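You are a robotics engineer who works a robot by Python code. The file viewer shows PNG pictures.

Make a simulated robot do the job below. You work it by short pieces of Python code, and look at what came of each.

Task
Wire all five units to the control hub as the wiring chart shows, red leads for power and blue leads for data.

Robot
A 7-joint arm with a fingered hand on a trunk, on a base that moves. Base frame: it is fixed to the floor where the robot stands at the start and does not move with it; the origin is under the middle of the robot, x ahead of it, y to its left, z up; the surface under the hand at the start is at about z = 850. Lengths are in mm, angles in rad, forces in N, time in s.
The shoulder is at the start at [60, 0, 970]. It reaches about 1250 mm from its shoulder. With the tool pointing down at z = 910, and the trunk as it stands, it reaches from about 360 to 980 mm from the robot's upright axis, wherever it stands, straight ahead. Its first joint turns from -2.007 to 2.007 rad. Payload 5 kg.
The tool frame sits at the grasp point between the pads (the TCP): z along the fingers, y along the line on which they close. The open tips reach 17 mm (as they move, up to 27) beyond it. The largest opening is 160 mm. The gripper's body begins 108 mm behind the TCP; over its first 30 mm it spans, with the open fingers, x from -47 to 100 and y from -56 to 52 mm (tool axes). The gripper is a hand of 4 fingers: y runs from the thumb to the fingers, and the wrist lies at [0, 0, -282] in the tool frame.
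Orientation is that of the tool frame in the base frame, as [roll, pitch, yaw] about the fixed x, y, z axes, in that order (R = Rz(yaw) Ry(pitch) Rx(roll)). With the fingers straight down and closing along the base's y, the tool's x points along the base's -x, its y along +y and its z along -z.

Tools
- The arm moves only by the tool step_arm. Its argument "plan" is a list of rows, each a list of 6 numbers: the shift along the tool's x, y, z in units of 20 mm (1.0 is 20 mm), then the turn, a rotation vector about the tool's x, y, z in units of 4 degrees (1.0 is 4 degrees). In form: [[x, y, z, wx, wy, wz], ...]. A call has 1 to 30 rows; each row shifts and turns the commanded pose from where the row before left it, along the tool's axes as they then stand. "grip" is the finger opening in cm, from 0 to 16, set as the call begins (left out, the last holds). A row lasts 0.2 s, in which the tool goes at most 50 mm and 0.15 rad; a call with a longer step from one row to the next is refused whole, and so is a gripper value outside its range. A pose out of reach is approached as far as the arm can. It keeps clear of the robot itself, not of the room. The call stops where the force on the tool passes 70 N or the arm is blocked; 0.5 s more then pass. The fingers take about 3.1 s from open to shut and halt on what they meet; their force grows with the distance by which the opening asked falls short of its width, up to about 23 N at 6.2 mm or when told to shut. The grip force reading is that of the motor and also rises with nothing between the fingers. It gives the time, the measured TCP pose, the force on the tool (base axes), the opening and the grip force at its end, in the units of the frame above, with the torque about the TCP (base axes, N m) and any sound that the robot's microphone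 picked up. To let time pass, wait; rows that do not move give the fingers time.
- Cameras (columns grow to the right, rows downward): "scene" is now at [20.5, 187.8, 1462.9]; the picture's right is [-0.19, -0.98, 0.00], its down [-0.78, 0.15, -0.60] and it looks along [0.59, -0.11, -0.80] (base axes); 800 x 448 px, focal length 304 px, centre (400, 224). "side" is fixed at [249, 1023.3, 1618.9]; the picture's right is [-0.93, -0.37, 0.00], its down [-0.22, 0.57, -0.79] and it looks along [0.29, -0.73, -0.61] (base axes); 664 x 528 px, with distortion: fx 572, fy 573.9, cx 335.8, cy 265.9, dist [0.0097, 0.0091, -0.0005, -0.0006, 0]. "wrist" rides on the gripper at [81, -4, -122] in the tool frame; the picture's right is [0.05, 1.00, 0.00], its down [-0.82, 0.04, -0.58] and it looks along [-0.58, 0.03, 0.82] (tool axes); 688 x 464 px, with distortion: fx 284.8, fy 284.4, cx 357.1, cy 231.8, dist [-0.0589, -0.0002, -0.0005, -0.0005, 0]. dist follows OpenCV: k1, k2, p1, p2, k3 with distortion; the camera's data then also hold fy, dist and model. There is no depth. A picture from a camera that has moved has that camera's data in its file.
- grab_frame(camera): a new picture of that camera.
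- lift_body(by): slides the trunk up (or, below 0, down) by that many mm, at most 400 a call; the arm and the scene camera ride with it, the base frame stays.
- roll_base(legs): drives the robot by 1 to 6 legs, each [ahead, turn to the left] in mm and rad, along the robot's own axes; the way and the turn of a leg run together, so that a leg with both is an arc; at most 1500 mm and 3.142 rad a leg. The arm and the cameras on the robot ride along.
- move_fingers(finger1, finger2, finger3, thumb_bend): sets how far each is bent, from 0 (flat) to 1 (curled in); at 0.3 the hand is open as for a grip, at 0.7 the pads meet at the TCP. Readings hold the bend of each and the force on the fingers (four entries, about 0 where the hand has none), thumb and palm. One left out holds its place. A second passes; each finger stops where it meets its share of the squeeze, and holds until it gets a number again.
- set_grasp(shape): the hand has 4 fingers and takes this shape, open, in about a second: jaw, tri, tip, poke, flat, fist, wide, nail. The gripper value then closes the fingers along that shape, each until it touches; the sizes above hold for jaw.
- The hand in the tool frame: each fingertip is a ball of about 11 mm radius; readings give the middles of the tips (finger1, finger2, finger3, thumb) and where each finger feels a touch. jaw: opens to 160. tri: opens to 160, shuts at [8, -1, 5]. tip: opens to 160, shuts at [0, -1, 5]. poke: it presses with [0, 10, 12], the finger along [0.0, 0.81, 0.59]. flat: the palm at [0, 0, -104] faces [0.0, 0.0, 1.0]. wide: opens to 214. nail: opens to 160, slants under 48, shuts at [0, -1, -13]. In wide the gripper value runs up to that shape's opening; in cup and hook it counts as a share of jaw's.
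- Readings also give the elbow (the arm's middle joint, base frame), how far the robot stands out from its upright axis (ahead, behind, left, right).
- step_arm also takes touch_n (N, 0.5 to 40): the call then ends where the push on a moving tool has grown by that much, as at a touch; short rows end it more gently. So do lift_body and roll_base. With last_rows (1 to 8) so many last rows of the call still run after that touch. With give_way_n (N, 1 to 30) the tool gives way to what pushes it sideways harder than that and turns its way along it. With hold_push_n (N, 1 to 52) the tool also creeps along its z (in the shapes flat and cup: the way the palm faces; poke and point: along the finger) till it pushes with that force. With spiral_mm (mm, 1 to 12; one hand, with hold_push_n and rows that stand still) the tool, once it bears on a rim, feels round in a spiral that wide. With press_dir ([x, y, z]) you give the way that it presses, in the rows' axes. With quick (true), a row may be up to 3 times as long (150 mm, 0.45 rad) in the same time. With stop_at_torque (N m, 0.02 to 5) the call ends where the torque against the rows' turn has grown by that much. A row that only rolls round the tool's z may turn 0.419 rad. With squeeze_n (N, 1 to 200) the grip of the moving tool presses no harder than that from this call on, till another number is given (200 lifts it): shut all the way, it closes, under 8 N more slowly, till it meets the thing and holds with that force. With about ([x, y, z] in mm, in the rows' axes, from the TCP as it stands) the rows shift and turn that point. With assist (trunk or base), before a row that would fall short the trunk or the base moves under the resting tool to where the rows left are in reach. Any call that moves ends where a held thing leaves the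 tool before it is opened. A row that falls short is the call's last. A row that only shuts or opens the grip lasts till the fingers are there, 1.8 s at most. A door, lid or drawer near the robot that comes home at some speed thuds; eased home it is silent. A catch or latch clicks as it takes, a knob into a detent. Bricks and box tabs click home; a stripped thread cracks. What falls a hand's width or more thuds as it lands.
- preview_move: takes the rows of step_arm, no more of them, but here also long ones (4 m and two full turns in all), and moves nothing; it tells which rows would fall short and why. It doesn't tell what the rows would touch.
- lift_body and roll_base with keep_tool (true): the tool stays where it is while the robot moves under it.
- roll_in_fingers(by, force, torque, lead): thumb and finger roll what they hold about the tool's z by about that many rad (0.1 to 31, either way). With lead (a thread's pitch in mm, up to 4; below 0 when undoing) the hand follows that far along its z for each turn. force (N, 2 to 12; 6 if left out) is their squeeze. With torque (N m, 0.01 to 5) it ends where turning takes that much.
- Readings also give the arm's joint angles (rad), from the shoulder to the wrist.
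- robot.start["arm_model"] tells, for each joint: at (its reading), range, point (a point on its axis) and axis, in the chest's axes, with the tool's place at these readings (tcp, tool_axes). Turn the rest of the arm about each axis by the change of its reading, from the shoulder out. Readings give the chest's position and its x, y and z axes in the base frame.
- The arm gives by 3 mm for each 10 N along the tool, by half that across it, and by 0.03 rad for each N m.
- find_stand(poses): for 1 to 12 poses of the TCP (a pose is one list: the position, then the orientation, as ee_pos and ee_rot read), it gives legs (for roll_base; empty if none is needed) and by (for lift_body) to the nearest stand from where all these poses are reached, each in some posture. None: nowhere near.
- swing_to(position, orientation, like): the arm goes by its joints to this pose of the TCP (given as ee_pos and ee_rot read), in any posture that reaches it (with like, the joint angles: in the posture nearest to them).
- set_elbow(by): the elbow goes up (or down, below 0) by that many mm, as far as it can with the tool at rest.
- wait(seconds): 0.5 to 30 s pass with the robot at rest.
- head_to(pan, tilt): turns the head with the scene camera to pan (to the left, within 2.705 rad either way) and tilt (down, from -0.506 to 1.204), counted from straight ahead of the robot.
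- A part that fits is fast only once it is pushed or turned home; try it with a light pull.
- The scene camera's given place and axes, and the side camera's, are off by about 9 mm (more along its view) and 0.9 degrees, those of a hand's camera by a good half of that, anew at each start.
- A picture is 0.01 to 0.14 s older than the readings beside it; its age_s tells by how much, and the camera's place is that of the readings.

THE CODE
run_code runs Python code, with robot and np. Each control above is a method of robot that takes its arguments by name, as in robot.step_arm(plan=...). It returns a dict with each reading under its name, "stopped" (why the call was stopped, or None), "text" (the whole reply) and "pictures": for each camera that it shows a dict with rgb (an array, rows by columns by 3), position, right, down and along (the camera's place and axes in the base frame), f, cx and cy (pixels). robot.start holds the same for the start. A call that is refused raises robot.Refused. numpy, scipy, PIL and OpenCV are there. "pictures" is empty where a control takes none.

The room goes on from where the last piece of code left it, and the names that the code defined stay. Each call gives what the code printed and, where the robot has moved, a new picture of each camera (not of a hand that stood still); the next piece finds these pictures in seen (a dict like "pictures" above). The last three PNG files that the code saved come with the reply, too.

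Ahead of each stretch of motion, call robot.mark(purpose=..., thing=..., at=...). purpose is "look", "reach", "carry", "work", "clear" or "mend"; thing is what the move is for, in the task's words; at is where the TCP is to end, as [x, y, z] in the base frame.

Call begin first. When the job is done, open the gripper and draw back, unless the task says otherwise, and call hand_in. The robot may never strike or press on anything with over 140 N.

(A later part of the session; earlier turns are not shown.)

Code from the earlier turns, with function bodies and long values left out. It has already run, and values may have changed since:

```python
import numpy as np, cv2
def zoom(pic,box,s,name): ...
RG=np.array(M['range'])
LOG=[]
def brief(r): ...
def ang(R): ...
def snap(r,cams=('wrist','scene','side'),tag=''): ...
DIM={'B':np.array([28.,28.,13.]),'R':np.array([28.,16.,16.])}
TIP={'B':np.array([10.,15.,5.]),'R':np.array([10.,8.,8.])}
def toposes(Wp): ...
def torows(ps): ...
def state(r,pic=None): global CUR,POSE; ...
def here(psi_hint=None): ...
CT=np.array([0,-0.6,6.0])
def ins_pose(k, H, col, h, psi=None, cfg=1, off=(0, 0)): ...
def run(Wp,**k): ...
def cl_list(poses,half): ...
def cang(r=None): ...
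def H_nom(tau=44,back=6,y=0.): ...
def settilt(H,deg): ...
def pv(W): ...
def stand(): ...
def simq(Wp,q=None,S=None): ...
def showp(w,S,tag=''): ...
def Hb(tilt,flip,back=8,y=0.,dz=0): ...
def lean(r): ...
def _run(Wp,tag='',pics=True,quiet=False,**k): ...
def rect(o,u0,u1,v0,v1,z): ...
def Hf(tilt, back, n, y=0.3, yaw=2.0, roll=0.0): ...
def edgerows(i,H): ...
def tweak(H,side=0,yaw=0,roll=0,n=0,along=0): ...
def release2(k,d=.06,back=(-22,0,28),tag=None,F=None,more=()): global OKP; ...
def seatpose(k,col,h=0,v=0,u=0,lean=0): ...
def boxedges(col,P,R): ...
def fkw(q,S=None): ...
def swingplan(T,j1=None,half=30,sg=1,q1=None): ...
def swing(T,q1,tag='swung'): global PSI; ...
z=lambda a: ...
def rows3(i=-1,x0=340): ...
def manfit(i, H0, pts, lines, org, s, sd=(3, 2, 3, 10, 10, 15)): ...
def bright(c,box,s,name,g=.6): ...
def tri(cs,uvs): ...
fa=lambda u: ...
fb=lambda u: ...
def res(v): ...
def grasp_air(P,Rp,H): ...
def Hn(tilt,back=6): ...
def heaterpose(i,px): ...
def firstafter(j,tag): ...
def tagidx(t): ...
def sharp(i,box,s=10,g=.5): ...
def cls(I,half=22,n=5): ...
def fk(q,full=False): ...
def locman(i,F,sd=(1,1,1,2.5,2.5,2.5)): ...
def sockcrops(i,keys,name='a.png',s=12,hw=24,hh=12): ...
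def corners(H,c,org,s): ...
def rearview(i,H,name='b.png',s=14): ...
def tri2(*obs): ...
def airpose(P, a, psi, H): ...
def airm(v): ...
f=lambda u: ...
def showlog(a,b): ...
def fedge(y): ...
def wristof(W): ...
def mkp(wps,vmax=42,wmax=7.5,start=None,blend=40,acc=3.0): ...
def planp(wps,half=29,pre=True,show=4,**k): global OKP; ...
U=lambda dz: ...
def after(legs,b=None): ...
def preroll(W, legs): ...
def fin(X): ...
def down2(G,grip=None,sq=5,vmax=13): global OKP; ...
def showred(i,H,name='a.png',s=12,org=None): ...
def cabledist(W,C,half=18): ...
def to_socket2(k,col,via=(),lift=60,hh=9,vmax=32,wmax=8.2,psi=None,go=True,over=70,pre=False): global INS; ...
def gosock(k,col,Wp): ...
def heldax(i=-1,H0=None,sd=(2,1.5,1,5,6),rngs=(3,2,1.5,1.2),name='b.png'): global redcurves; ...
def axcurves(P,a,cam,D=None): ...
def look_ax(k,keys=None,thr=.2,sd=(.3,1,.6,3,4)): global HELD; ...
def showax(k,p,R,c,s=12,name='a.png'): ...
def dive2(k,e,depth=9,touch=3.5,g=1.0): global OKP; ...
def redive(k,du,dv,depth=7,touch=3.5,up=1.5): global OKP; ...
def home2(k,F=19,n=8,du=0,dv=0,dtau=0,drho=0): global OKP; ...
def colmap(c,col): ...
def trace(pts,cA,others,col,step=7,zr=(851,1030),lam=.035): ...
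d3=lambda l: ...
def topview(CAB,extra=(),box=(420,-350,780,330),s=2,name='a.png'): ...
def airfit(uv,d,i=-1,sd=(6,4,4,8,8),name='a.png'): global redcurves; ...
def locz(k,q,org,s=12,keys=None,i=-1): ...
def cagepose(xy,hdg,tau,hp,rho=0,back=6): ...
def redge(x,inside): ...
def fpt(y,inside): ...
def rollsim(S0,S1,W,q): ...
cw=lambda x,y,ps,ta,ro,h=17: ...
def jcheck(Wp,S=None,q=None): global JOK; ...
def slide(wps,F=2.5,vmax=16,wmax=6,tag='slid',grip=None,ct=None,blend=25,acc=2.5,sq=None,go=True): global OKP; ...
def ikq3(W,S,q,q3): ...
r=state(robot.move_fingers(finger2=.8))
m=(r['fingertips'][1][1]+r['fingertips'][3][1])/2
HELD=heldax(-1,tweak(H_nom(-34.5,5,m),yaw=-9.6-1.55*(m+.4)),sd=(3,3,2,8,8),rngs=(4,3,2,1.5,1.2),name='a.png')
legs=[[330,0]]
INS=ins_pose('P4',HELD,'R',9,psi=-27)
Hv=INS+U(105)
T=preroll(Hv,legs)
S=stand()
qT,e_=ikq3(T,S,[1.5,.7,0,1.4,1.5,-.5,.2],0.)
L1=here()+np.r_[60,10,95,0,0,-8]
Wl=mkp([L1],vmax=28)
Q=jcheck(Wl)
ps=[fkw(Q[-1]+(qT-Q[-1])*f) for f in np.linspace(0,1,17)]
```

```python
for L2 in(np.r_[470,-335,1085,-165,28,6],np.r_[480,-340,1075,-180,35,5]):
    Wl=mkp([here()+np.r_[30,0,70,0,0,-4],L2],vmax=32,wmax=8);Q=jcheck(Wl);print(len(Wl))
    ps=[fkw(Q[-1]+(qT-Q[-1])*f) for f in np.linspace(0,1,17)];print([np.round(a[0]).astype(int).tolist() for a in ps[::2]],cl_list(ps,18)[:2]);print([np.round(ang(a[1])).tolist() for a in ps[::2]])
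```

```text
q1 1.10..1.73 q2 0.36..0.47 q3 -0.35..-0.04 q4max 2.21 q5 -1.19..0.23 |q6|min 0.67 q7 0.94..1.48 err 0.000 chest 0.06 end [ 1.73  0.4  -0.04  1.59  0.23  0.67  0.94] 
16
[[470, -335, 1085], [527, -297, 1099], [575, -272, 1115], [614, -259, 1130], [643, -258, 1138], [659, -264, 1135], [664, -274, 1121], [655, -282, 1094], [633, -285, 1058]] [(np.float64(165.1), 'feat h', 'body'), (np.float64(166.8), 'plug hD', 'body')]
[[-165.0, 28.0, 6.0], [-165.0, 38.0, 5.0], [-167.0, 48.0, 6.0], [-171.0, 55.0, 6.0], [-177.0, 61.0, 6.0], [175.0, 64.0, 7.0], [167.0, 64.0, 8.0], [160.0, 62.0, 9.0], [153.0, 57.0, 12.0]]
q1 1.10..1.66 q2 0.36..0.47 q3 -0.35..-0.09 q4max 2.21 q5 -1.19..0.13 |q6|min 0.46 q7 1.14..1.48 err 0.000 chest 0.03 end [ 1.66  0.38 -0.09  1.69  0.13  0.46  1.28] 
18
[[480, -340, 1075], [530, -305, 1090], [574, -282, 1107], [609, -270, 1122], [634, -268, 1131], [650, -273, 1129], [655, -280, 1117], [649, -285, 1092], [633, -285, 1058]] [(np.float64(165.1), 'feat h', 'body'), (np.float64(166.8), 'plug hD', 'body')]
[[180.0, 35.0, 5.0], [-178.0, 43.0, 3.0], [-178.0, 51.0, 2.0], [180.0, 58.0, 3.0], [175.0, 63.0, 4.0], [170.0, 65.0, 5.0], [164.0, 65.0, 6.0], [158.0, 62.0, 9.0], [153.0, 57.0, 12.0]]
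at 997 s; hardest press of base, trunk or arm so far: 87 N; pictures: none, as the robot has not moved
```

```python
robot.mark(purpose='carry',thing='red lead to socket P4',at=INS[:3].round().tolist());OKP=JOK
r=run(Wl,pics=False);cang()
r=swing(T,qT);cang();snap(r,tag='behind hD')
if min(r['finger forces'][1],r['finger forces'][4])>4:
    r=state(robot.roll_base(legs=legs));lean(r);brief(r);cang();print(r['robot x, y, heading'],here());snap(r,tag='above P4')
zoom(LOG[-1]['side'],(290,110,480,260),7,'a.png')
```

```text
t 1001.1 stop None pos [ 481.2 -340.5 1071.3] psi/tau/roll [-179.9   34.7    5.1] F [ 0.1  0.8 -0.2] open 129.6 gf 7.5
  bend [0.01, 0.65, 0.0, 0.68] ff [0.0, 7.7, 0.0, 0.1, 7.7, 0.0] tips [0.6, 19.7, 7.3] [1.1, -14.2, 2.8] q [ 1.66  0.39 -0.09  1.68  0.13  0.46  1.28]
  miss [ 3.09  0.46 -2.1   0.32 -0.42  0.11] []
contact [([0.1, -7.4, -0.5], 3.9), ([-2.4, 9.9, 1.7], 16.5)] ff [0.0, 7.7, 0.0, 0.1, 7.7, 0.0] F [0.1, 0.8, -0.2] z 1071.3 gap 33.9
Traceback (most recent call last):
  File "code507", line 3, in <module>
    r=swing(T,qT);cang();snap(r,tag='behind hD')
  File "code286", line 11, in swing
    T=np.array(T,float);r=state(robot.swing_to(position=T[:3].tolist(),orientation=Rot.from_matrix(Rpt(*T[3:])).as_euler('xyz').tolist(),like=list(map(float,q1))));PSI=T[3];brief(r);lean(r);return r
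                                ~~~~~~~~~~~~~~^^^^^^^^^^^^^^^^^^^^^^^^^^^^^^^^^^^^^^^^^^^^^^^^^^^^^^^^^^^^^^^^^^^^^^^^^^^^^^^^^^^^^^^^^^^^^^^^^^^^^^^^^^^^^^^^^^^^
Refused: it found no way there; nothing moved
at 1001 s; hardest press of base, trunk or arm so far: 87 N; pictures: scene, wrist, side
```

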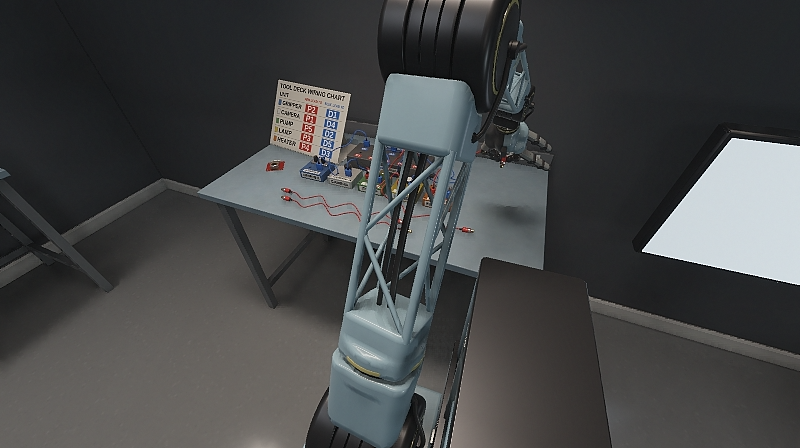

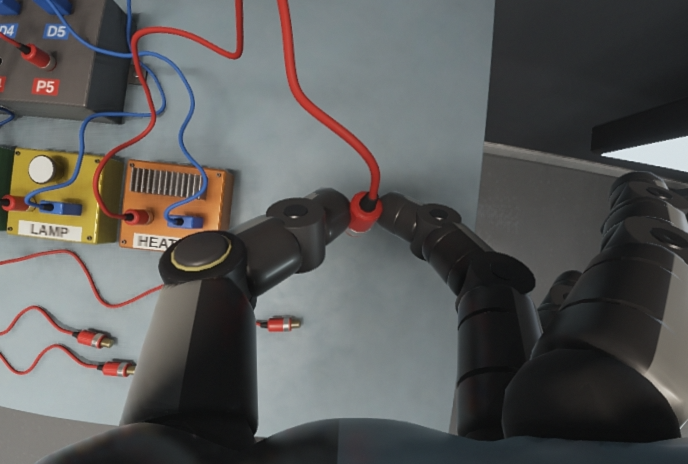

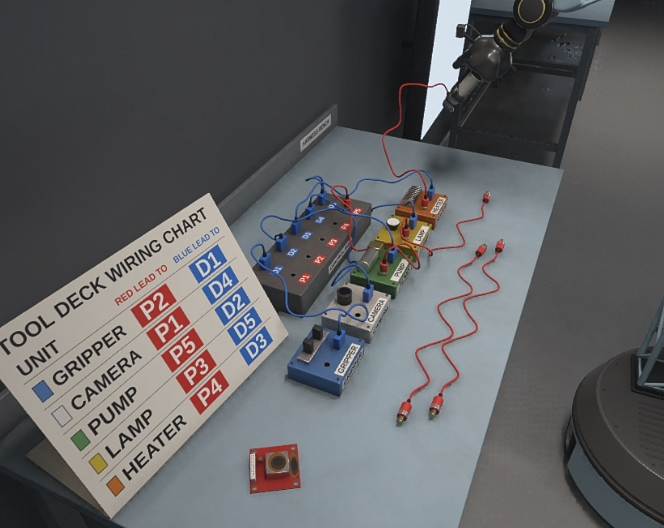

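```python
q0=np.array(CUR['joint angles']);b=here()
def jpath(q0,q1,n=14,T=None):
    s=np.linspace(0,1,n+1);s=.5*s+.5*(3*s*s-2*s**3);ps=[fkw(q0+(q1-q0)*f) for f in s];W=np.array([np.r_[p_,ang(R_)] for p_,R_ in ps]);W[:,3]=np.degrees(np.unwrap(np.radians(W[:,3])));b=here();W[:,3]+=360*np.round((b[3]-W[0,3])/360)
    d0=b-W[0];d1=np.zeros(6) if T is None else T-W[-1];d1[3]=(d1[3]+180)%360-180;return W+np.outer(1-s,d0)+np.outer(s,d1)
for nm,Wp in(('joint',jpath(q0,qT,12,T)),('pitch',mkp([np.r_[500,-335,1070,-181,72,3],np.r_[570,-305,1068,-197,68,9],T],vmax=25,wmax=7,blend=15))):
    print(nm,len(Wp))
    for d in(0,1.5,-1.5):
        W2=Wp.copy();W2[1:,3]+=d;Q=jcheck(W2)
    print(np.round(simq(Wp)[0][:,4:],2).tolist())
```

```text
joint 13
q1 1.09..1.72 q2 0.39..0.72 q3 -0.69..0.07 q4max 1.68 q5 -1.06..0.49 |q6|min 0.03 q7 1.18..3.00 err 0.006 chest 0.06 end [ 1.19  0.72 -0.46  1.43 -0.96  0.39  2.86] 
q1 1.12..1.76 q2 0.39..0.70 q3 -0.64..0.13 q4max 1.68 q5 0.13..1.99 |q6|min 0.04 q7 -0.18..1.28 err 0.000 chest 0.08 end [ 1.3   0.68 -0.29  1.44  1.99 -0.44 -0.18] 
q1 1.09..1.68 q2 0.39..0.73 q3 -0.69..0.02 q4max 1.68 q5 -1.04..0.45 |q6|min 0.02 q7 1.24..3.00 err 0.005 chest 0.05 end [ 1.18  0.73 -0.47  1.42 -0.94  0.42  2.86] 
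[[0.13, 0.47, 1.28], [0.17, 0.41, 1.24], [0.22, 0.33, 1.2], [0.25, 0.24, 1.18], [0.26, 0.13, 1.19], [0.27, 0.04, 1.23], [0.3, -0.03, 1.29], [0.38, -0.06, 1.34], [0.49, -0.04, 1.38], [-1.06, 0.07, 3.0], [-1.04, 0.2, 2.98], [-1.0, 0.31, 2.91], [-0.96, 0.39, 2.86]]
pitch 15
q1 1.18..2.00 q2 0.36..0.69 q3 -0.47..0.31 q4max 2.02 q5 -0.20..2.03 |q6|min 0.02 q7 -0.20..1.54 err 0.000 chest 0.15 end [ 1.28  0.69 -0.31  1.43  2.03 -0.45 -0.2 ] 
q1 1.09..2.00 q2 0.36..0.69 q3 -0.64..0.30 q4max 2.02 q5 -0.98..2.06 |q6|min 0.04 q7 -0.22..2.30 err 0.000 chest 0.15 end [ 1.25  0.69 -0.37  1.44  2.06 -0.4  -0.22] 
q1 1.30..2.00 q2 0.36..0.69 q3 -0.29..0.31 q4max 2.02 q5 -0.08..1.95 |q6|min 0.03 q7 -0.15..1.44 err 0.000 chest 0.16 end [ 1.35  0.69 -0.19  1.42  1.95 -0.53 -0.15] 
[[0.13, 0.47, 1.28], [0.14, 0.42, 1.26], [0.18, 0.32, 1.22], [0.26, 0.16, 1.12], [0.09, -0.02, 1.25], [-0.2, -0.21, 1.54], [-0.19, -0.39, 1.54], [-0.11, -0.53, 1.49], [0.16, -0.49, 1.31], [0.45, -0.46, 1.12], [0.76, -0.42, 0.91], [1.19, -0.31, 0.6], [1.79, -0.3, 0.08], [1.97, -0.41, -0.13], [2.03, -0.45, -0.2]]
at 1001 s; hardest press of base, trunk or arm so far: 87 N; pictures: none, as the robot has not moved
```

```python
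def jpath2(qs,n=16,T=None,blend=3):
    qs=np.array(qs,float);l=np.r_[0,np.cumsum(np.abs(np.diff(qs,axis=0)*[2,2,1,2,.45,1,.45]).max(1))];s=np.linspace(0,1,200);Qd=np.array([np.interp(s*l[-1],l,qs[:,j]) for j in range(7)]).T
    k=25;ext=np.vstack([2*Qd[0]-Qd[k:0:-1],Qd,2*Qd[-1]-Qd[-2:-k-2:-1]]);w_=np.hanning(2*k+1);w_/=w_.sum();Qd=np.array([np.convolve(ext[:,j],w_,'valid') for j in range(7)]).T
    s=np.linspace(0,1,n+1);s=.6*s+.4*(3*s*s-2*s**3);ps=[fkw(Qd[int(round(f*199))]) for f in s]
    W=np.array([np.r_[p_,ang(R_)] for p_,R_ in ps]);W[:,3]=np.degrees(np.unwrap(np.radians(W[:,3])));b=here();W[:,3]+=360*np.round((b[3]-W[0,3])/360)
    d0=b-W[0];d1=np.zeros(6) if T is None else T-W[-1];d1[3]=(d1[3]+180)%360-180;return W+np.outer(1-s,d0)+np.outer(s,d1)
for qm in([1.63,.46,-.09,1.98,.25,-.42,1.2],[1.6,.46,-.09,1.95,.5,-.4,1.0]):
    Wp=jpath2([q0,qm,qT],18,T);print(np.round(Wp[::3]).tolist());rows=np.array(torows(toposes(Wp)));print('max row',(np.linalg.norm(rows[:,:3],axis=1)*20).max().round(),(np.linalg.norm(rows[:,3:],axis=1)*4).max().round(1))
    for d in(0,1.5,-1.5):
        W2=Wp.copy();W2[1:,3]+=d;Q=jcheck(W2)
```

```text
[[483.0, -340.0, 1073.0, -180.0, 35.0, 5.0], [502.0, -344.0, 1050.0, -182.0, 43.0, 7.0], [511.0, -354.0, 1031.0, -186.0, 54.0, 10.0], [528.0, -366.0, 1039.0, -193.0, 65.0, 13.0], [585.0, -358.0, 1071.0, -202.0, 68.0, 14.0], [617.0, -329.0, 1072.0, -207.0, 64.0, 13.0], [633.0, -285.0, 1058.0, -207.0, 57.0, 12.0]]
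max row 26.0 4.4
q1 1.09..1.66 q2 0.39..0.72 q3 -0.69..-0.08 q4max 1.95 q5 0.13..2.08 |q6|min 0.01 q7 -0.22..1.29 err 0.000 chest 0.03 end [ 1.25  0.7  -0.37  1.43  2.08 -0.43 -0.22] 
q1 1.09..1.71 q2 0.39..0.71 q3 -0.67..-0.01 q4max 1.95 q5 0.13..2.06 |q6|min 0.01 q7 -0.22..1.28 err 0.000 chest 0.06 end [ 1.25  0.69 -0.37  1.44  2.06 -0.4  -0.22] 
q1 1.09..1.66 q2 0.39..0.72 q3 -0.70..-0.09 q4max 1.95 q5 0.11..2.09 |q6|min 0.01 q7 -0.22..1.37 err 0.000 chest 0.02 end [ 1.24  0.71 -0.36  1.42  2.09 -0.46 -0.22] 
[[483.0, -340.0, 1073.0, -180.0, 35.0, 5.0], [507.0, -332.0, 1055.0, -181.0, 43.0, 6.0], [519.0, -341.0, 1040.0, -186.0, 54.0, 8.0], [529.0, -363.0, 1042.0, -195.0, 64.0, 13.0], [583.0, -351.0, 1067.0, -203.0, 66.0, 14.0], [615.0, -322.0, 1069.0, -207.0, 63.0, 13.0], [633.0, -285.0, 1058.0, -207.0, 57.0, 12.0]]
max row 22.0 4.6
q1 1.09..1.67 q2 0.39..0.71 q3 -0.69..-0.05 q4max 1.92 q5 0.13..2.08 |q6|min 0.01 q7 -0.22..1.30 err 0.000 chest 0.04 end [ 1.24  0.7  -0.37  1.43  2.08 -0.43 -0.22] 
q1 1.09..1.71 q2 0.39..0.70 q3 -0.69..0.00 q4max 1.92 q5 0.13..2.06 |q6|min 0.01 q7 -0.22..1.28 err 0.000 chest 0.06 end [ 1.25  0.69 -0.36  1.44  2.06 -0.41 -0.22] 
q1 1.09..1.66 q2 0.39..0.71 q3 -0.69..-0.09 q4max 1.92 q5 0.12..2.08 |q6|min 0.01 q7 -0.21..1.38 err 0.000 chest 0.02 end [ 1.25  0.71 -0.36  1.42  2.08 -0.47 -0.21]
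at 1001 s; hardest press of base, trunk or arm so far: 87 N; pictures: none, as the robot has not moved
```

```python
legs=[[440,0]];INS=ins_pose('P4',HELD,'R',9,psi=-25);INS[3]=(INS[3]%360)-360;Hv=INS+U(105);T=preroll(Hv,legs);print(T)
qT,e_=ikq3(T,stand(),[1.6,.7,0,1.4,1.5,-.5,.2],0.);print(np.round(qT,2))
for qm in([1.76,.46,-.06,2.0,.2,-.55,1.25],[1.78,.46,0,2.0,.1,-.65,1.35]):
    Wp=jpath2([q0,qm,qT],15,T);print(np.round(Wp[::3]).tolist());rows=np.array(torows(toposes(Wp)));print('max row',(np.linalg.norm(rows[:,:3],axis=1)*20).max().round(),(np.linalg.norm(rows[:,3:],axis=1)*4).max().round(1))
    for d in(0,1.5,-1.5):
        W2=Wp.copy();W2[1:,3]+=d;Q=jcheck(W2)
```

```text
[ 632.35 -394.83 1057.68 -205.     57.12   11.73]
[ 1.63  0.66  0.    1.45  1.74 -0.42 -0.15]
[[483.0, -340.0, 1073.0, -180.0, 35.0, 5.0], [504.0, -376.0, 1052.0, -185.0, 46.0, 7.0], [503.0, -429.0, 1043.0, -193.0, 63.0, 10.0], [530.0, -469.0, 1062.0, -204.0, 70.0, 15.0], [587.0, -448.0, 1064.0, -208.0, 64.0, 15.0], [632.0, -395.0, 1058.0, -205.0, 57.0, 12.0]]
max row 25.0 6.3
q1 1.09..1.72 q2 0.39..0.81 q3 -0.91..-0.08 q4max 1.97 q5 0.13..1.21 |q6|min 0.02 q7 0.64..1.82 err 0.000 chest 0.07 end [ 1.13  0.81 -0.82  1.45  0.17  0.15  1.81] 
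q1 1.29..1.85 q2 0.39..0.68 q3 -0.57..0.06 q4max 1.97 q5 0.13..1.98 |q6|min 0.02 q7 -0.26..1.28 err 0.000 chest 0.12 end [ 1.44  0.67 -0.31  1.46  1.98 -0.26 -0.26] 
q1 1.09..1.66 q2 0.39..0.79 q3 -0.90..-0.09 q4max 1.97 q5 0.11..2.02 |q6|min 0.02 q7 -0.27..1.36 err 0.000 chest 0.03 end [ 1.41  0.69 -0.33  1.44  2.02 -0.32 -0.27] 
[[483.0, -340.0, 1073.0, -180.0, 35.0, 5.0], [511.0, -369.0, 1059.0, -184.0, 48.0, 7.0], [520.0, -401.0, 1062.0, -190.0, 66.0, 9.0], [539.0, -447.0, 1082.0, -202.0, 75.0, 13.0], [588.0, -448.0, 1070.0, -209.0, 65.0, 15.0], [632.0, -395.0, 1058.0, -205.0, 57.0, 12.0]]
max row 27.0 6.7
q1 1.34..1.80 q2 0.39..0.68 q3 -0.47..0.03 q4max 1.96 q5 0.13..1.96 |q6|min 0.04 q7 -0.24..1.30 err 0.000 chest 0.10 end [ 1.45  0.68 -0.28  1.45  1.96 -0.31 -0.24] 
q1 1.50..1.94 q2 0.39..0.66 q3 -0.25..0.19 q4max 1.97 q5 0.13..1.83 |q6|min 0.05 q7 -0.18..1.28 err 0.000 chest 0.16 end [ 1.54  0.66 -0.15  1.46  1.83 -0.33 -0.18]   <-- CHEST
q1 1.19..1.66 q2 0.39..0.73 q3 -0.70..-0.09 q4max 1.96 q5 0.11..2.04 |q6|min 0.04 q7 -0.28..1.37 err 0.000 chest 0.04 end [ 1.4   0.69 -0.35  1.44  2.04 -0.31 -0.28]
at 1001 s; hardest press of base, trunk or arm so far: 87 N; pictures: none, as the robot has not moved
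```

```python
qm=np.array([q0[0],.46,q0[2],2.0,q0[4],-.62,q0[6]])
Wp=jpath2([q0,qm],8);print(np.round(Wp[::2]).tolist());rows=np.array(torows(toposes(Wp)));print('max row',(np.linalg.norm(rows[:,:3],axis=1)*20).max().round(),(np.linalg.norm(rows[:,3:],axis=1)*4).max().round(1))
for d in(.7,-.7,0):
    W2=Wp.copy();W2[1:,3]+=d;Q=jcheck(W2)
t=pv(Wp);print(t);OKP='every row' in t
r=run(Wp,pics=False);cang()
q0=np.array(CUR['joint angles'])
Wp=jpath2([q0,(q0+qT)/2+[.08,-.05,0,.1,-.1,-.12,.1],qT],11,T);print(np.round(Wp[::2]).tolist());Q=jcheck(Wp);rows=np.array(torows(toposes(Wp)));print('max row',(np.linalg.norm(rows[:,:3],axis=1)*20).max().round(),(np.linalg.norm(rows[:,3:],axis=1)*4).max().round(1))
if JOK and Q[:,0].min()>1.15 and Q[-1,5]<0 and q0[5]<0:
    r=run(Wp,tag='behind hD');cang()
```

```text
[[483.0, -340.0, 1073.0, -180.0, 35.0, 5.0], [503.0, -351.0, 1061.0, -182.0, 43.0, 7.0], [519.0, -366.0, 1054.0, -185.0, 54.0, 10.0], [521.0, -377.0, 1057.0, -188.0, 66.0, 12.0], [514.0, -382.0, 1065.0, -191.0, 74.0, 14.0]]
max row 14.0 6.1
q1 1.66..1.72 q2 0.39..0.46 q3 -0.09..-0.01 q4max 2.00 q5 0.12..0.15 |q6|min 0.08 q7 1.23..1.28 err 0.000 chest 0.07 end [ 1.72  0.46 -0.02  2.    0.12 -0.62  1.25] 
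q1 1.59..1.66 q2 0.39..0.46 q3 -0.17..-0.09 q4max 2.00 q5 0.12..0.13 |q6|min 0.08 q7 1.28..1.31 err 0.000 chest 0.03 end [ 1.59  0.46 -0.17  2.    0.13 -0.62  1.31] 
q1 1.66..1.66 q2 0.39..0.46 q3 -0.09..-0.09 q4max 2.00 q5 0.13..0.13 |q6|min 0.08 q7 1.27..1.28 err 0.000 chest 0.04 end [ 1.66  0.46 -0.09  2.    0.13 -0.62  1.28] 
every row is in reach
t 1003.3 stop None pos [ 510.9 -383.8 1064.6] psi/tau/roll [168.8  74.1  13.6] F [-0.3  0.5 -0.6] open 129.5 gf 8.0
  bend [0.01, 0.65, 0.0, 0.68] ff [0.0, 7.9, 0.0, 0.0, 7.9, 0.0] tips [0.6, 19.7, 7.3] [1.1, -14.2, 2.8] q [ 1.64  0.46 -0.12  2.    0.11 -0.62  1.31]
  miss [-0.71 -0.73  0.27  0.27 -0.12 -0.23] []
contact [([0.4, -7.6, -1.4], 10.8), ([-2.0, 10.1, 1.2], 13.0)] ff [0.0, 7.9, 0.0, 0.0, 7.9, 0.0] F [-0.3, 0.5, -0.6] z 1064.6 gap 33.9
[[513.0, -383.0, 1065.0, -191.0, 74.0, 14.0], [523.0, -447.0, 1087.0, -202.0, 76.0, 16.0], [523.0, -507.0, 1095.0, -213.0, 74.0, 19.0], [553.0, -490.0, 1081.0, -214.0, 68.0, 18.0], [588.0, -453.0, 1067.0, -210.0, 62.0, 16.0], [620.0, -412.0, 1059.0, -207.0, 58.0, 13.0]]
q1 1.27..1.64 q2 0.46..0.68 q3 -0.60..-0.12 q4max 2.00 q5 0.10..1.99 |q6|min 0.23 q7 -0.26..1.31 err 0.000 chest 0.01 end [ 1.43  0.68 -0.31  1.45  1.99 -0.29 -0.26] 
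max row 37.0 6.7
t 1006.3 stop None pos [ 630.9 -397.  1058. ] psi/tau/roll [154.3  57.3  12. ] F [ 0.2 -0.7 -0.5] open 128.1 gf 6.9
  bend [0.01, 0.66, 0.0, 0.68] ff [0.1, 6.9, 0.1, 0.0, 6.8, 0.0] tips [0.0, 17.9, 6.7] [0.4, -12.4, 1.7] q [ 1.45  0.68 -0.27  1.45  1.93 -0.32 -0.22]
  miss [-0.76 -1.86 -0.24 -0.7   0.25  0.18] []
contact [([-0.6, -4.3, -0.8], 13.1), ([-1.2, 10.2, 1.8], 12.0)] ff [0.1, 6.9, 0.1, 0.0, 6.8, 0.0] F [0.2, -0.7, -0.5] z 1058.0 gap 30.3
at 1007 s; hardest press of base, trunk or arm so far: 87 N; pictures: scene, wrist, side
```

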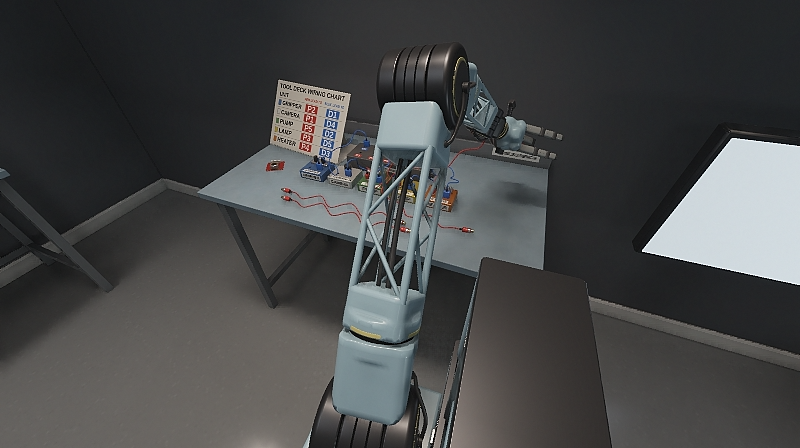

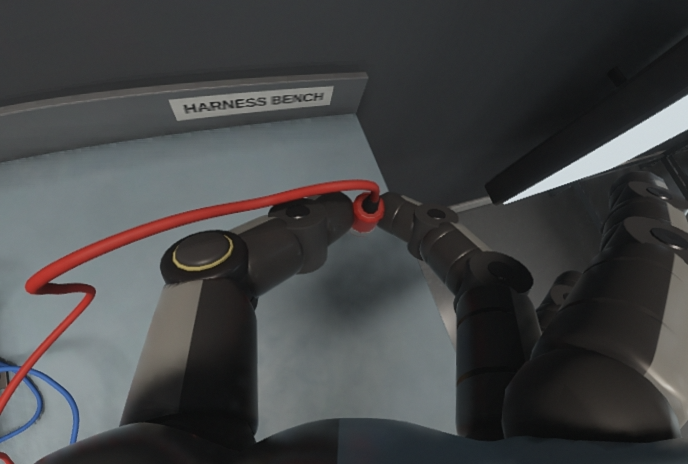

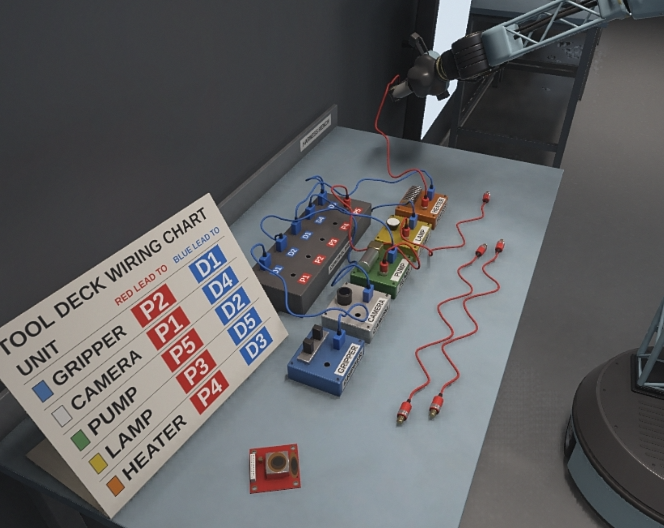

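```python
zoom(LOG[-1]['wrist'],(325,170,415,250),10,'b.png')
H2=heldax(-1,tweak(settilt(HELD,42),side=1.5),sd=(4,3,3,10,10),rngs=(4,3,2,1.5,1.2),name='a.png');zoom(LOG[-1]['side'],(375,55,435,115),12,'c.png')
```

```text
red fit [-0.29 -0.52  0.78 -7.02  0.36] n 63 err 0.15
held [-4.1   5.28  9.19] tilt 41.6 yaw -4.6 tips [array([ -5.7, -12.2,   0.9]), array([-6.9, 18.3, -2.6])]
origin [342 186]
at 1007 s; hardest press of base, trunk or arm so far: 87 N; pictures: b.png, a.png, c.png
```

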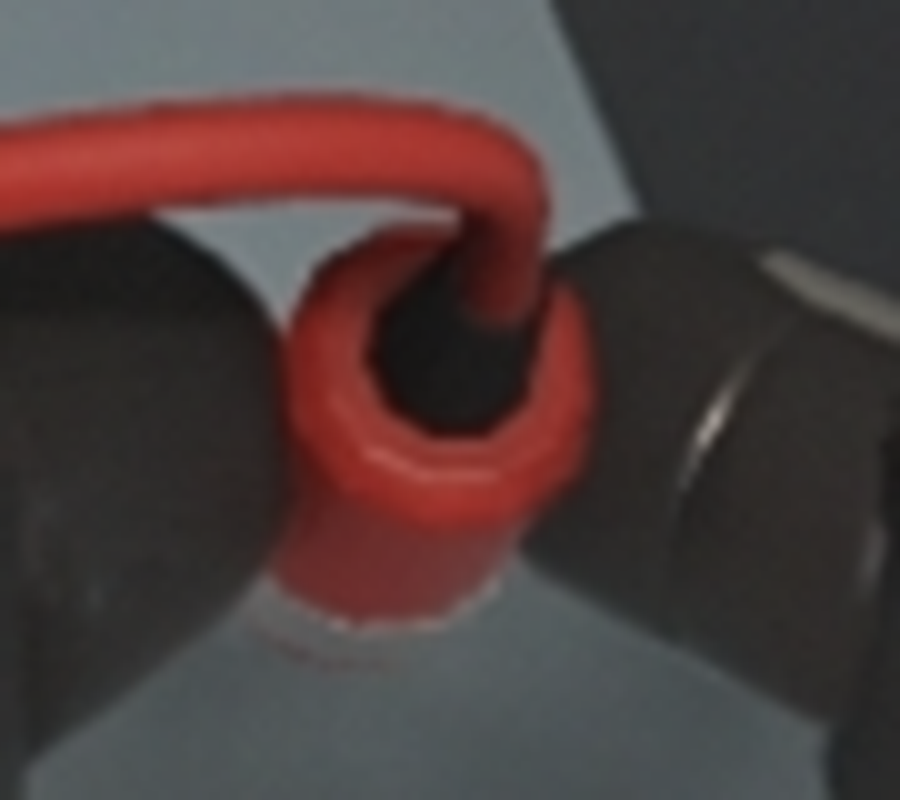

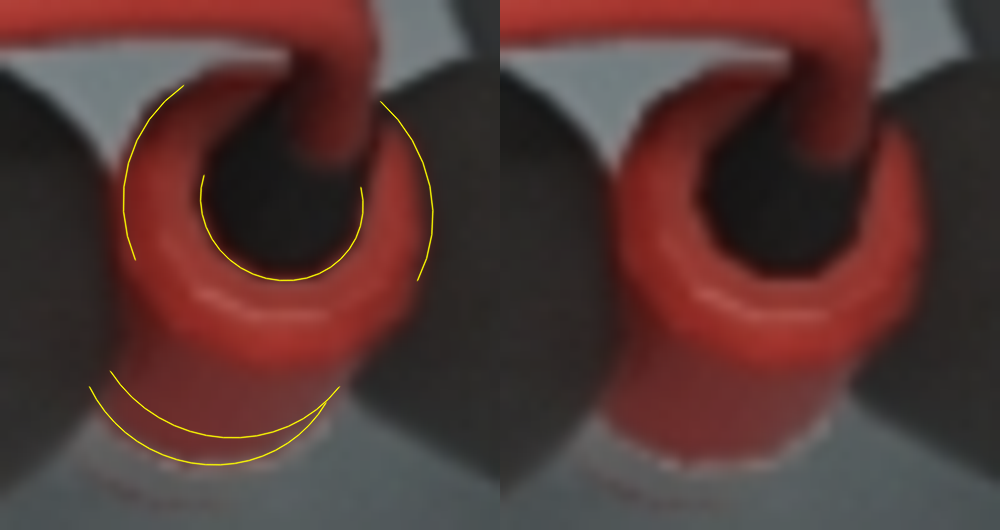

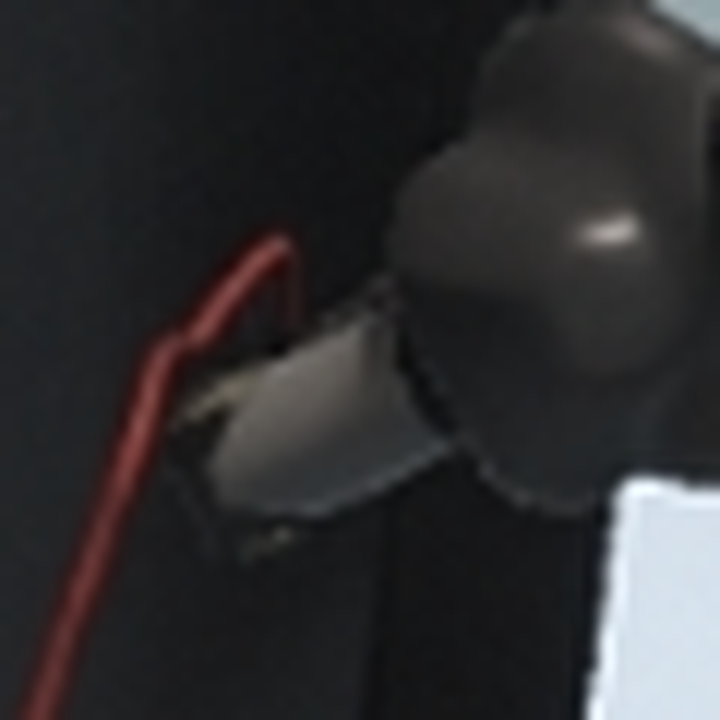

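```python
import inspect
print(len(LOG), LOG[-1].keys(), LOG[-1].get('tag'))
from PIL import Image
for c,n in (('wrist','a.png'),('scene','b.png'),('side','c.png')):
    fr=robot.grab_frame(camera=c)
    im=fr['pictures'][c]['rgb'];Image.fromarray(im).resize((im.shape[1]*2,im.shape[0]*2),Image.LANCZOS).save(n)
print(fr['text'][:1500])
```

```text
327 dict_keys(['r', 'tag', 'wrist', 'scene', 'side']) behind hD
taken
at 1011 s; hardest press of base, trunk or arm so far: 87 N; pictures: a.png, b.png, c.png
```

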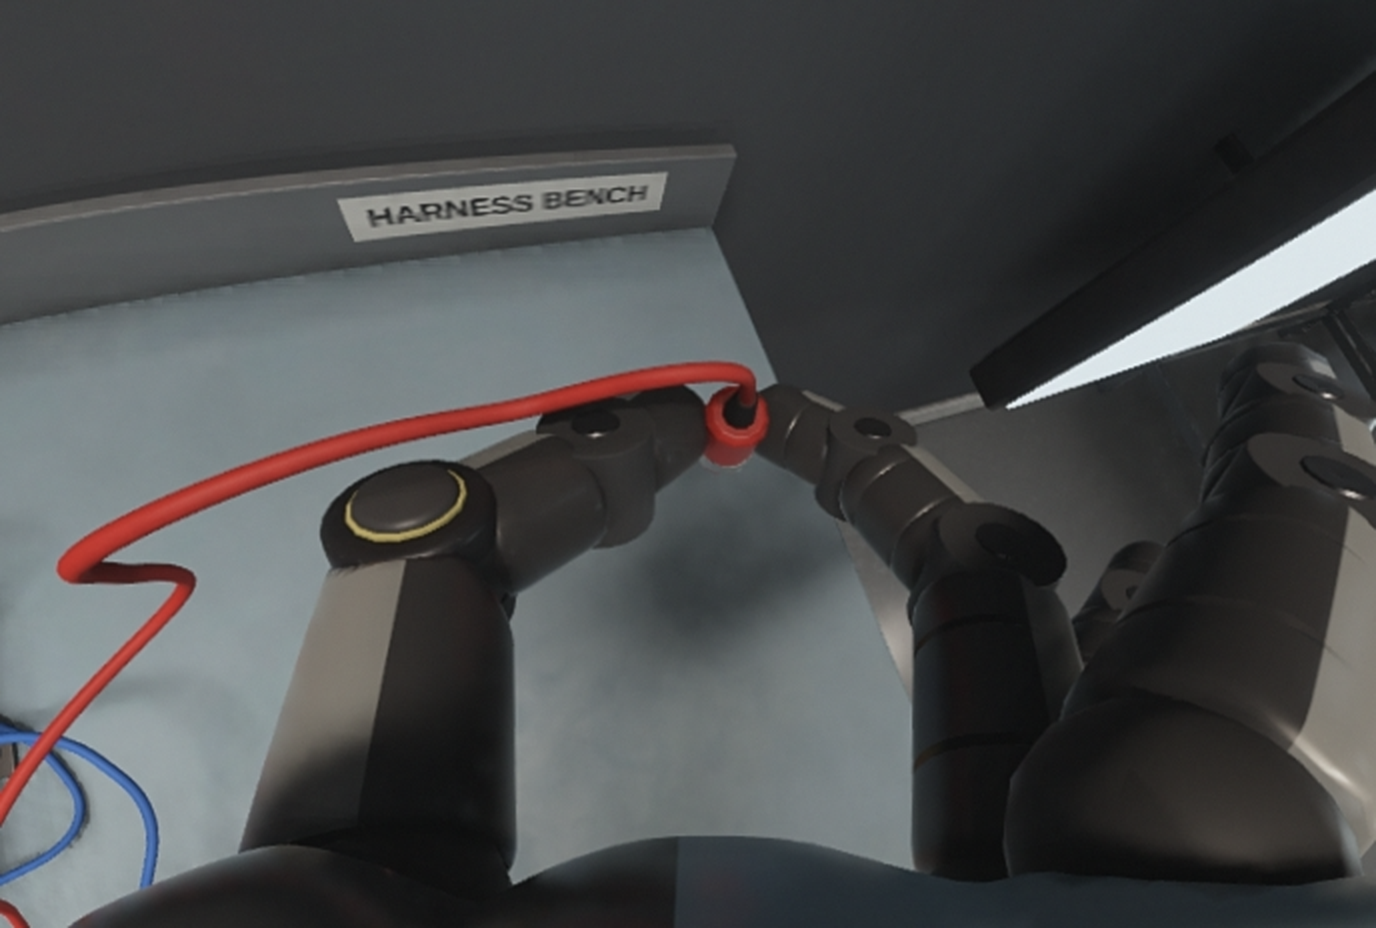

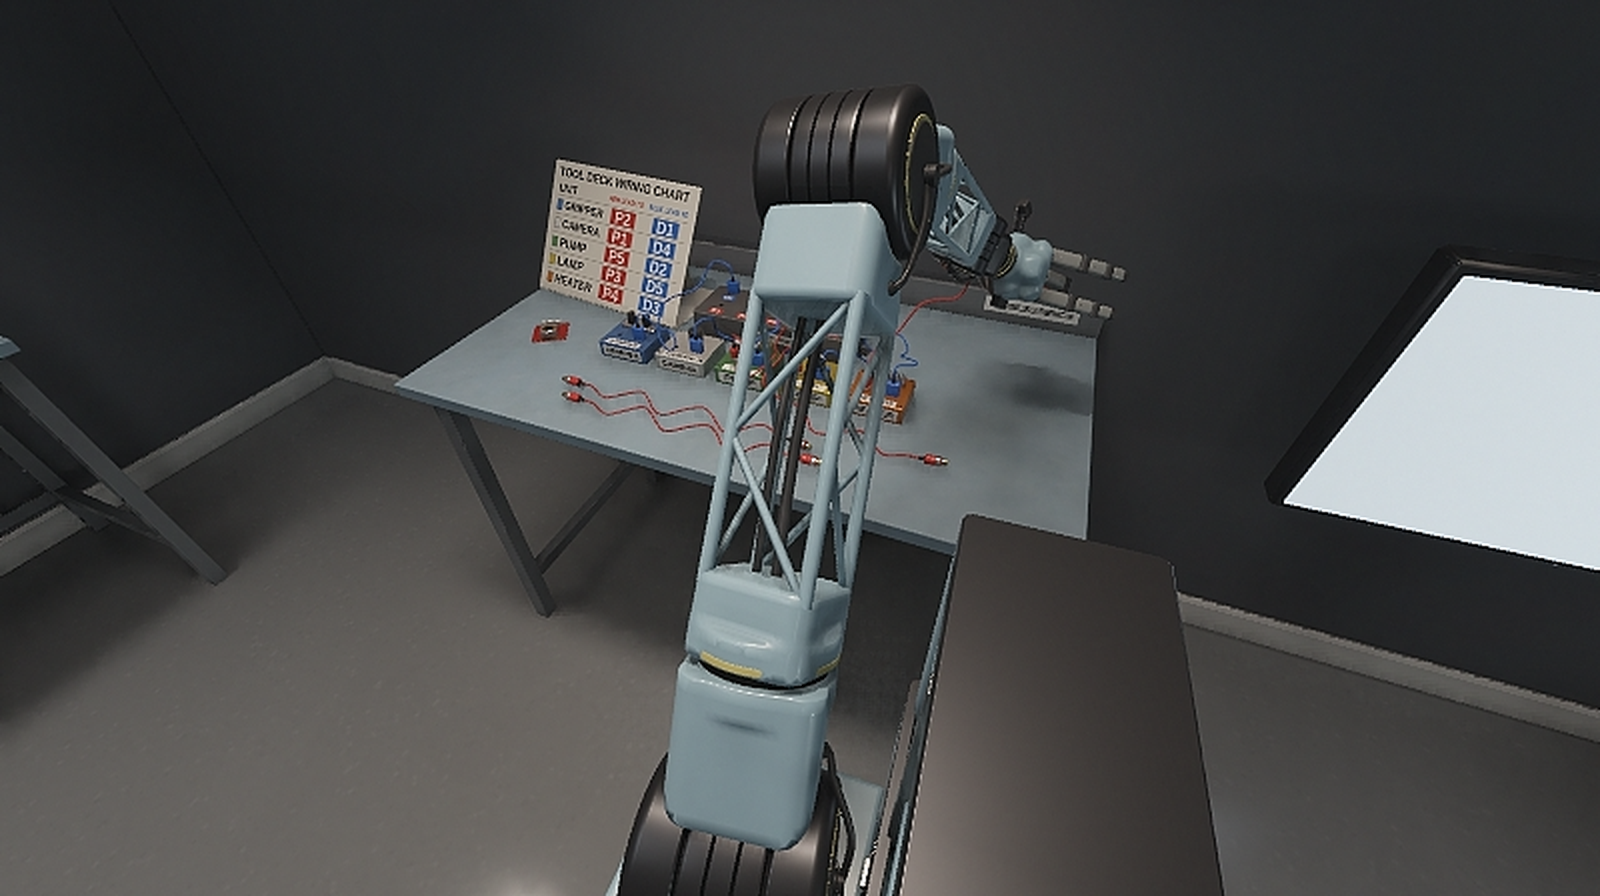

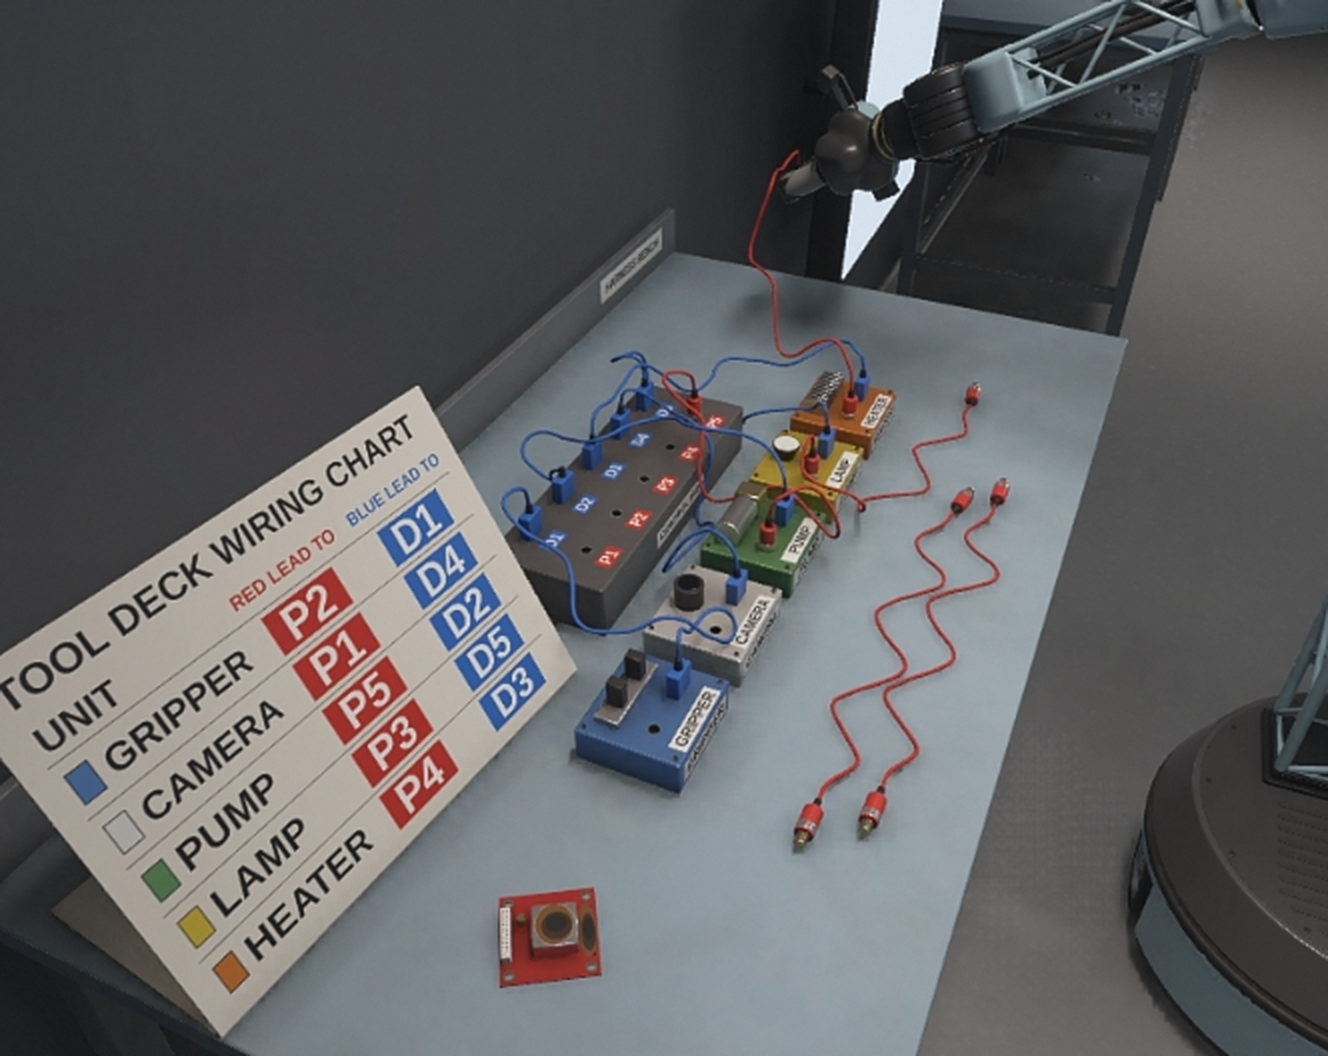

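```python
snap(CUR,tag='refit'); H3=heldax(-1,tweak(H_nom(-36,6,5),yaw=-8),rngs=(1.5,1.2,1.0)); print(HELD); print(CT); print(DIM,TIP)
```

```text
red fit [ 0.86  0.34 -1.05 -2.64 -0.51] n 65 err 0.13
held [-5.89  4.79  8.03] tilt 36.5 yaw -5.4 tips [array([ -6.7, -12.5,   2.4]), array([-7.2, 17.9, -1.3])]
origin [341 188]
(array([-5.55,  2.52,  8.45]), array([[-0.82,  0.17,  0.54],
       [-0.2 , -0.98,  0.  ],
       [ 0.53, -0.11,  0.84]]))
[ 0.  -0.6  6. ]
{'B': array([27.8, 25.9, 12.6]), 'R': array([28. , 15.8, 15.8])} {'B': array([ 9. , 15.4,  5. ]), 'R': array([9.8, 9.4, 9.4])}
at 1014 s; hardest press of base, trunk or arm so far: 87 N; pictures: b.png
```

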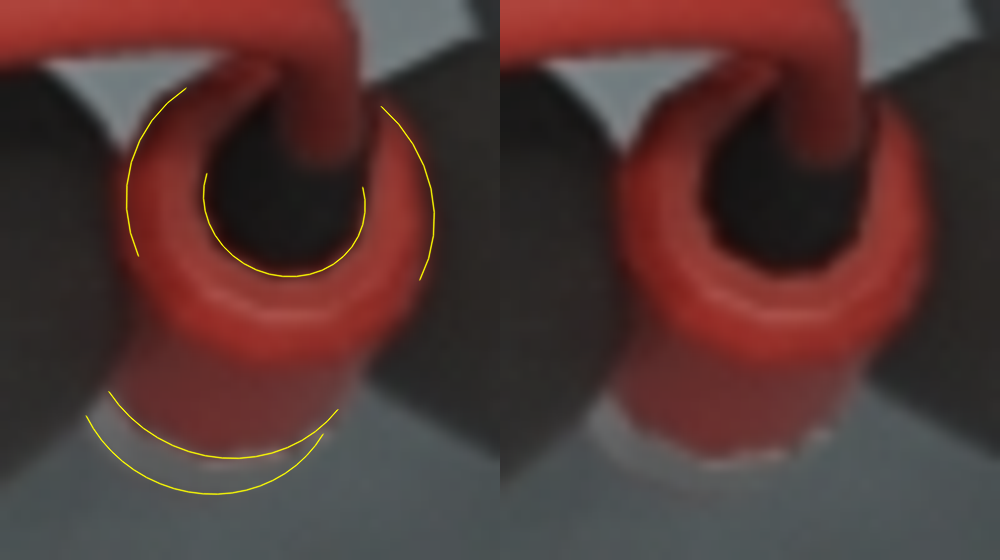

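```python
HELD=H3;cang();print(CUR['touch'],CUR['fingertips'],CUR['bend']);zoom(LOG[-1]['wrist'],(300,160,440,270),8,'a.png')
INS=ins_pose('P4',HELD,'R',9,psi=-25);print(INS,here())
```

```text
contact [([-0.6, -4.3, -0.8], 13.1), ([-1.2, 10.2, 1.8], 12.0)] ff [0.1, 6.9, 0.1, 0.0, 6.8, 0.0] F [0.2, -0.7, -0.5] z 1058.0 gap 30.3
[None, [-0.6, 13.6, 5.9], None, [-0.8, -2.2, 3.5]] [[29.7, 125.8, -15.5], [0.0, 17.9, 6.7], [-30.2, 126.9, -16.6], [0.4, -12.4, 1.7]] [0.01, 0.66, 0.0, 0.68]
[ 636.91   45.87  953.16 -205.     53.49    5.36] [ 631.59 -396.69 1057.44 -205.7    57.37   11.91]
at 1014 s; hardest press of base, trunk or arm so far: 87 N; pictures: a.png
```

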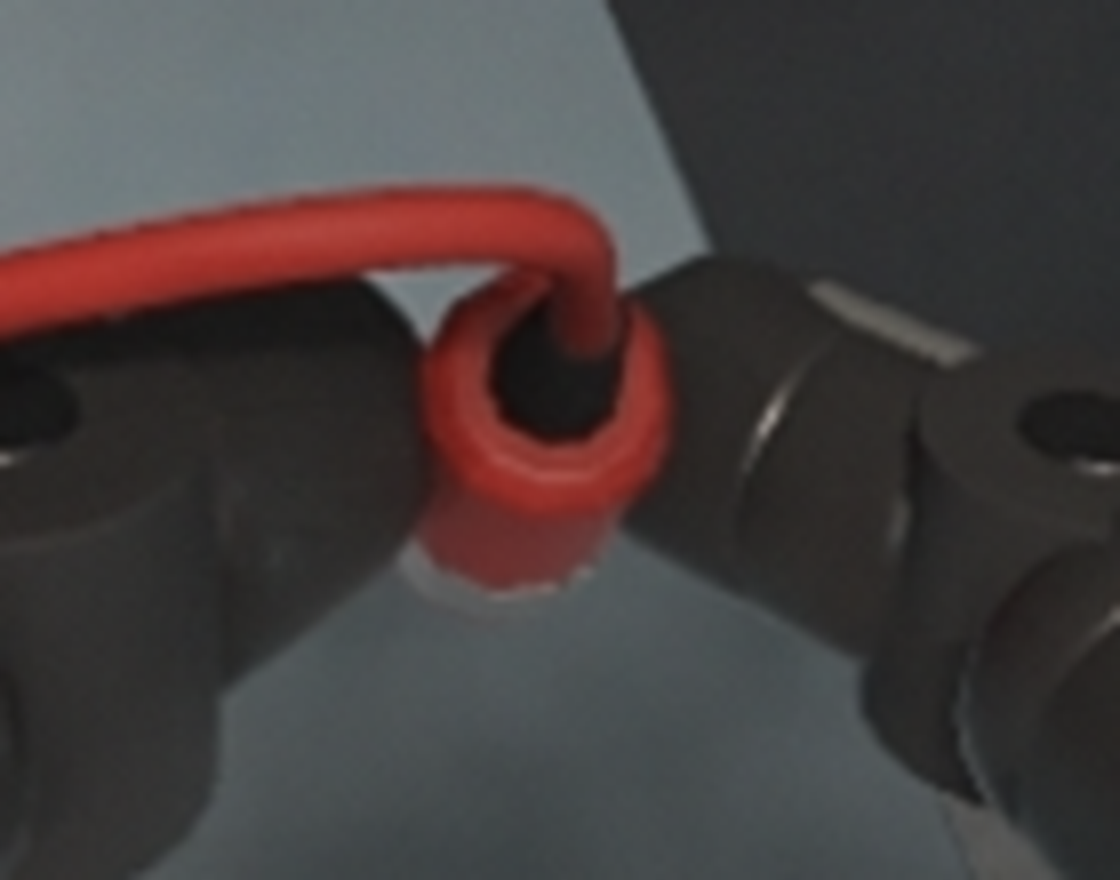

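```python
robot.mark(purpose='carry',thing='red lead to socket P4',at=[635,43,1058])
r=state(robot.roll_base(legs=[[440,0]]));brief(r);lean(r);cang();snap(r,tag='above P4');print(r['robot x, y, heading'])
zoom(LOG[-1]['wrist'],(150,100,550,400),3,'a.png');zoom(LOG[-1]['side'],(220,110,480,330),5,'b.png')
```

```text
t 1017.0 stop None pos [ 634.7   29.8 1058.1] psi/tau/roll [153.9  57.4  12. ] F [-0.1  0.6 -0.6] open 128.2 gf 7.4
  bend [0.01, 0.66, 0.0, 0.68] ff [0.1, 7.2, 0.0, 0.0, 6.9, 0.0] tips [0.0, 17.9, 6.7] [0.4, -12.4, 1.7] q [ 1.45  0.68 -0.27  1.46  1.93 -0.32 -0.21]
contact [([-0.9, -5.1, -1.4], 18.1), ([-0.1, 10.3, 1.7], 9.4)] ff [0.1, 7.2, 0.0, 0.0, 6.9, 0.0] F [-0.1, 0.6, -0.6] z 1058.1 gap 30.3
[-318.6, 158.2, 1.555]
at 1018 s; hardest press of base, trunk or arm so far: 87 N; pictures: scene, wrist, side, a.png, b.png
```

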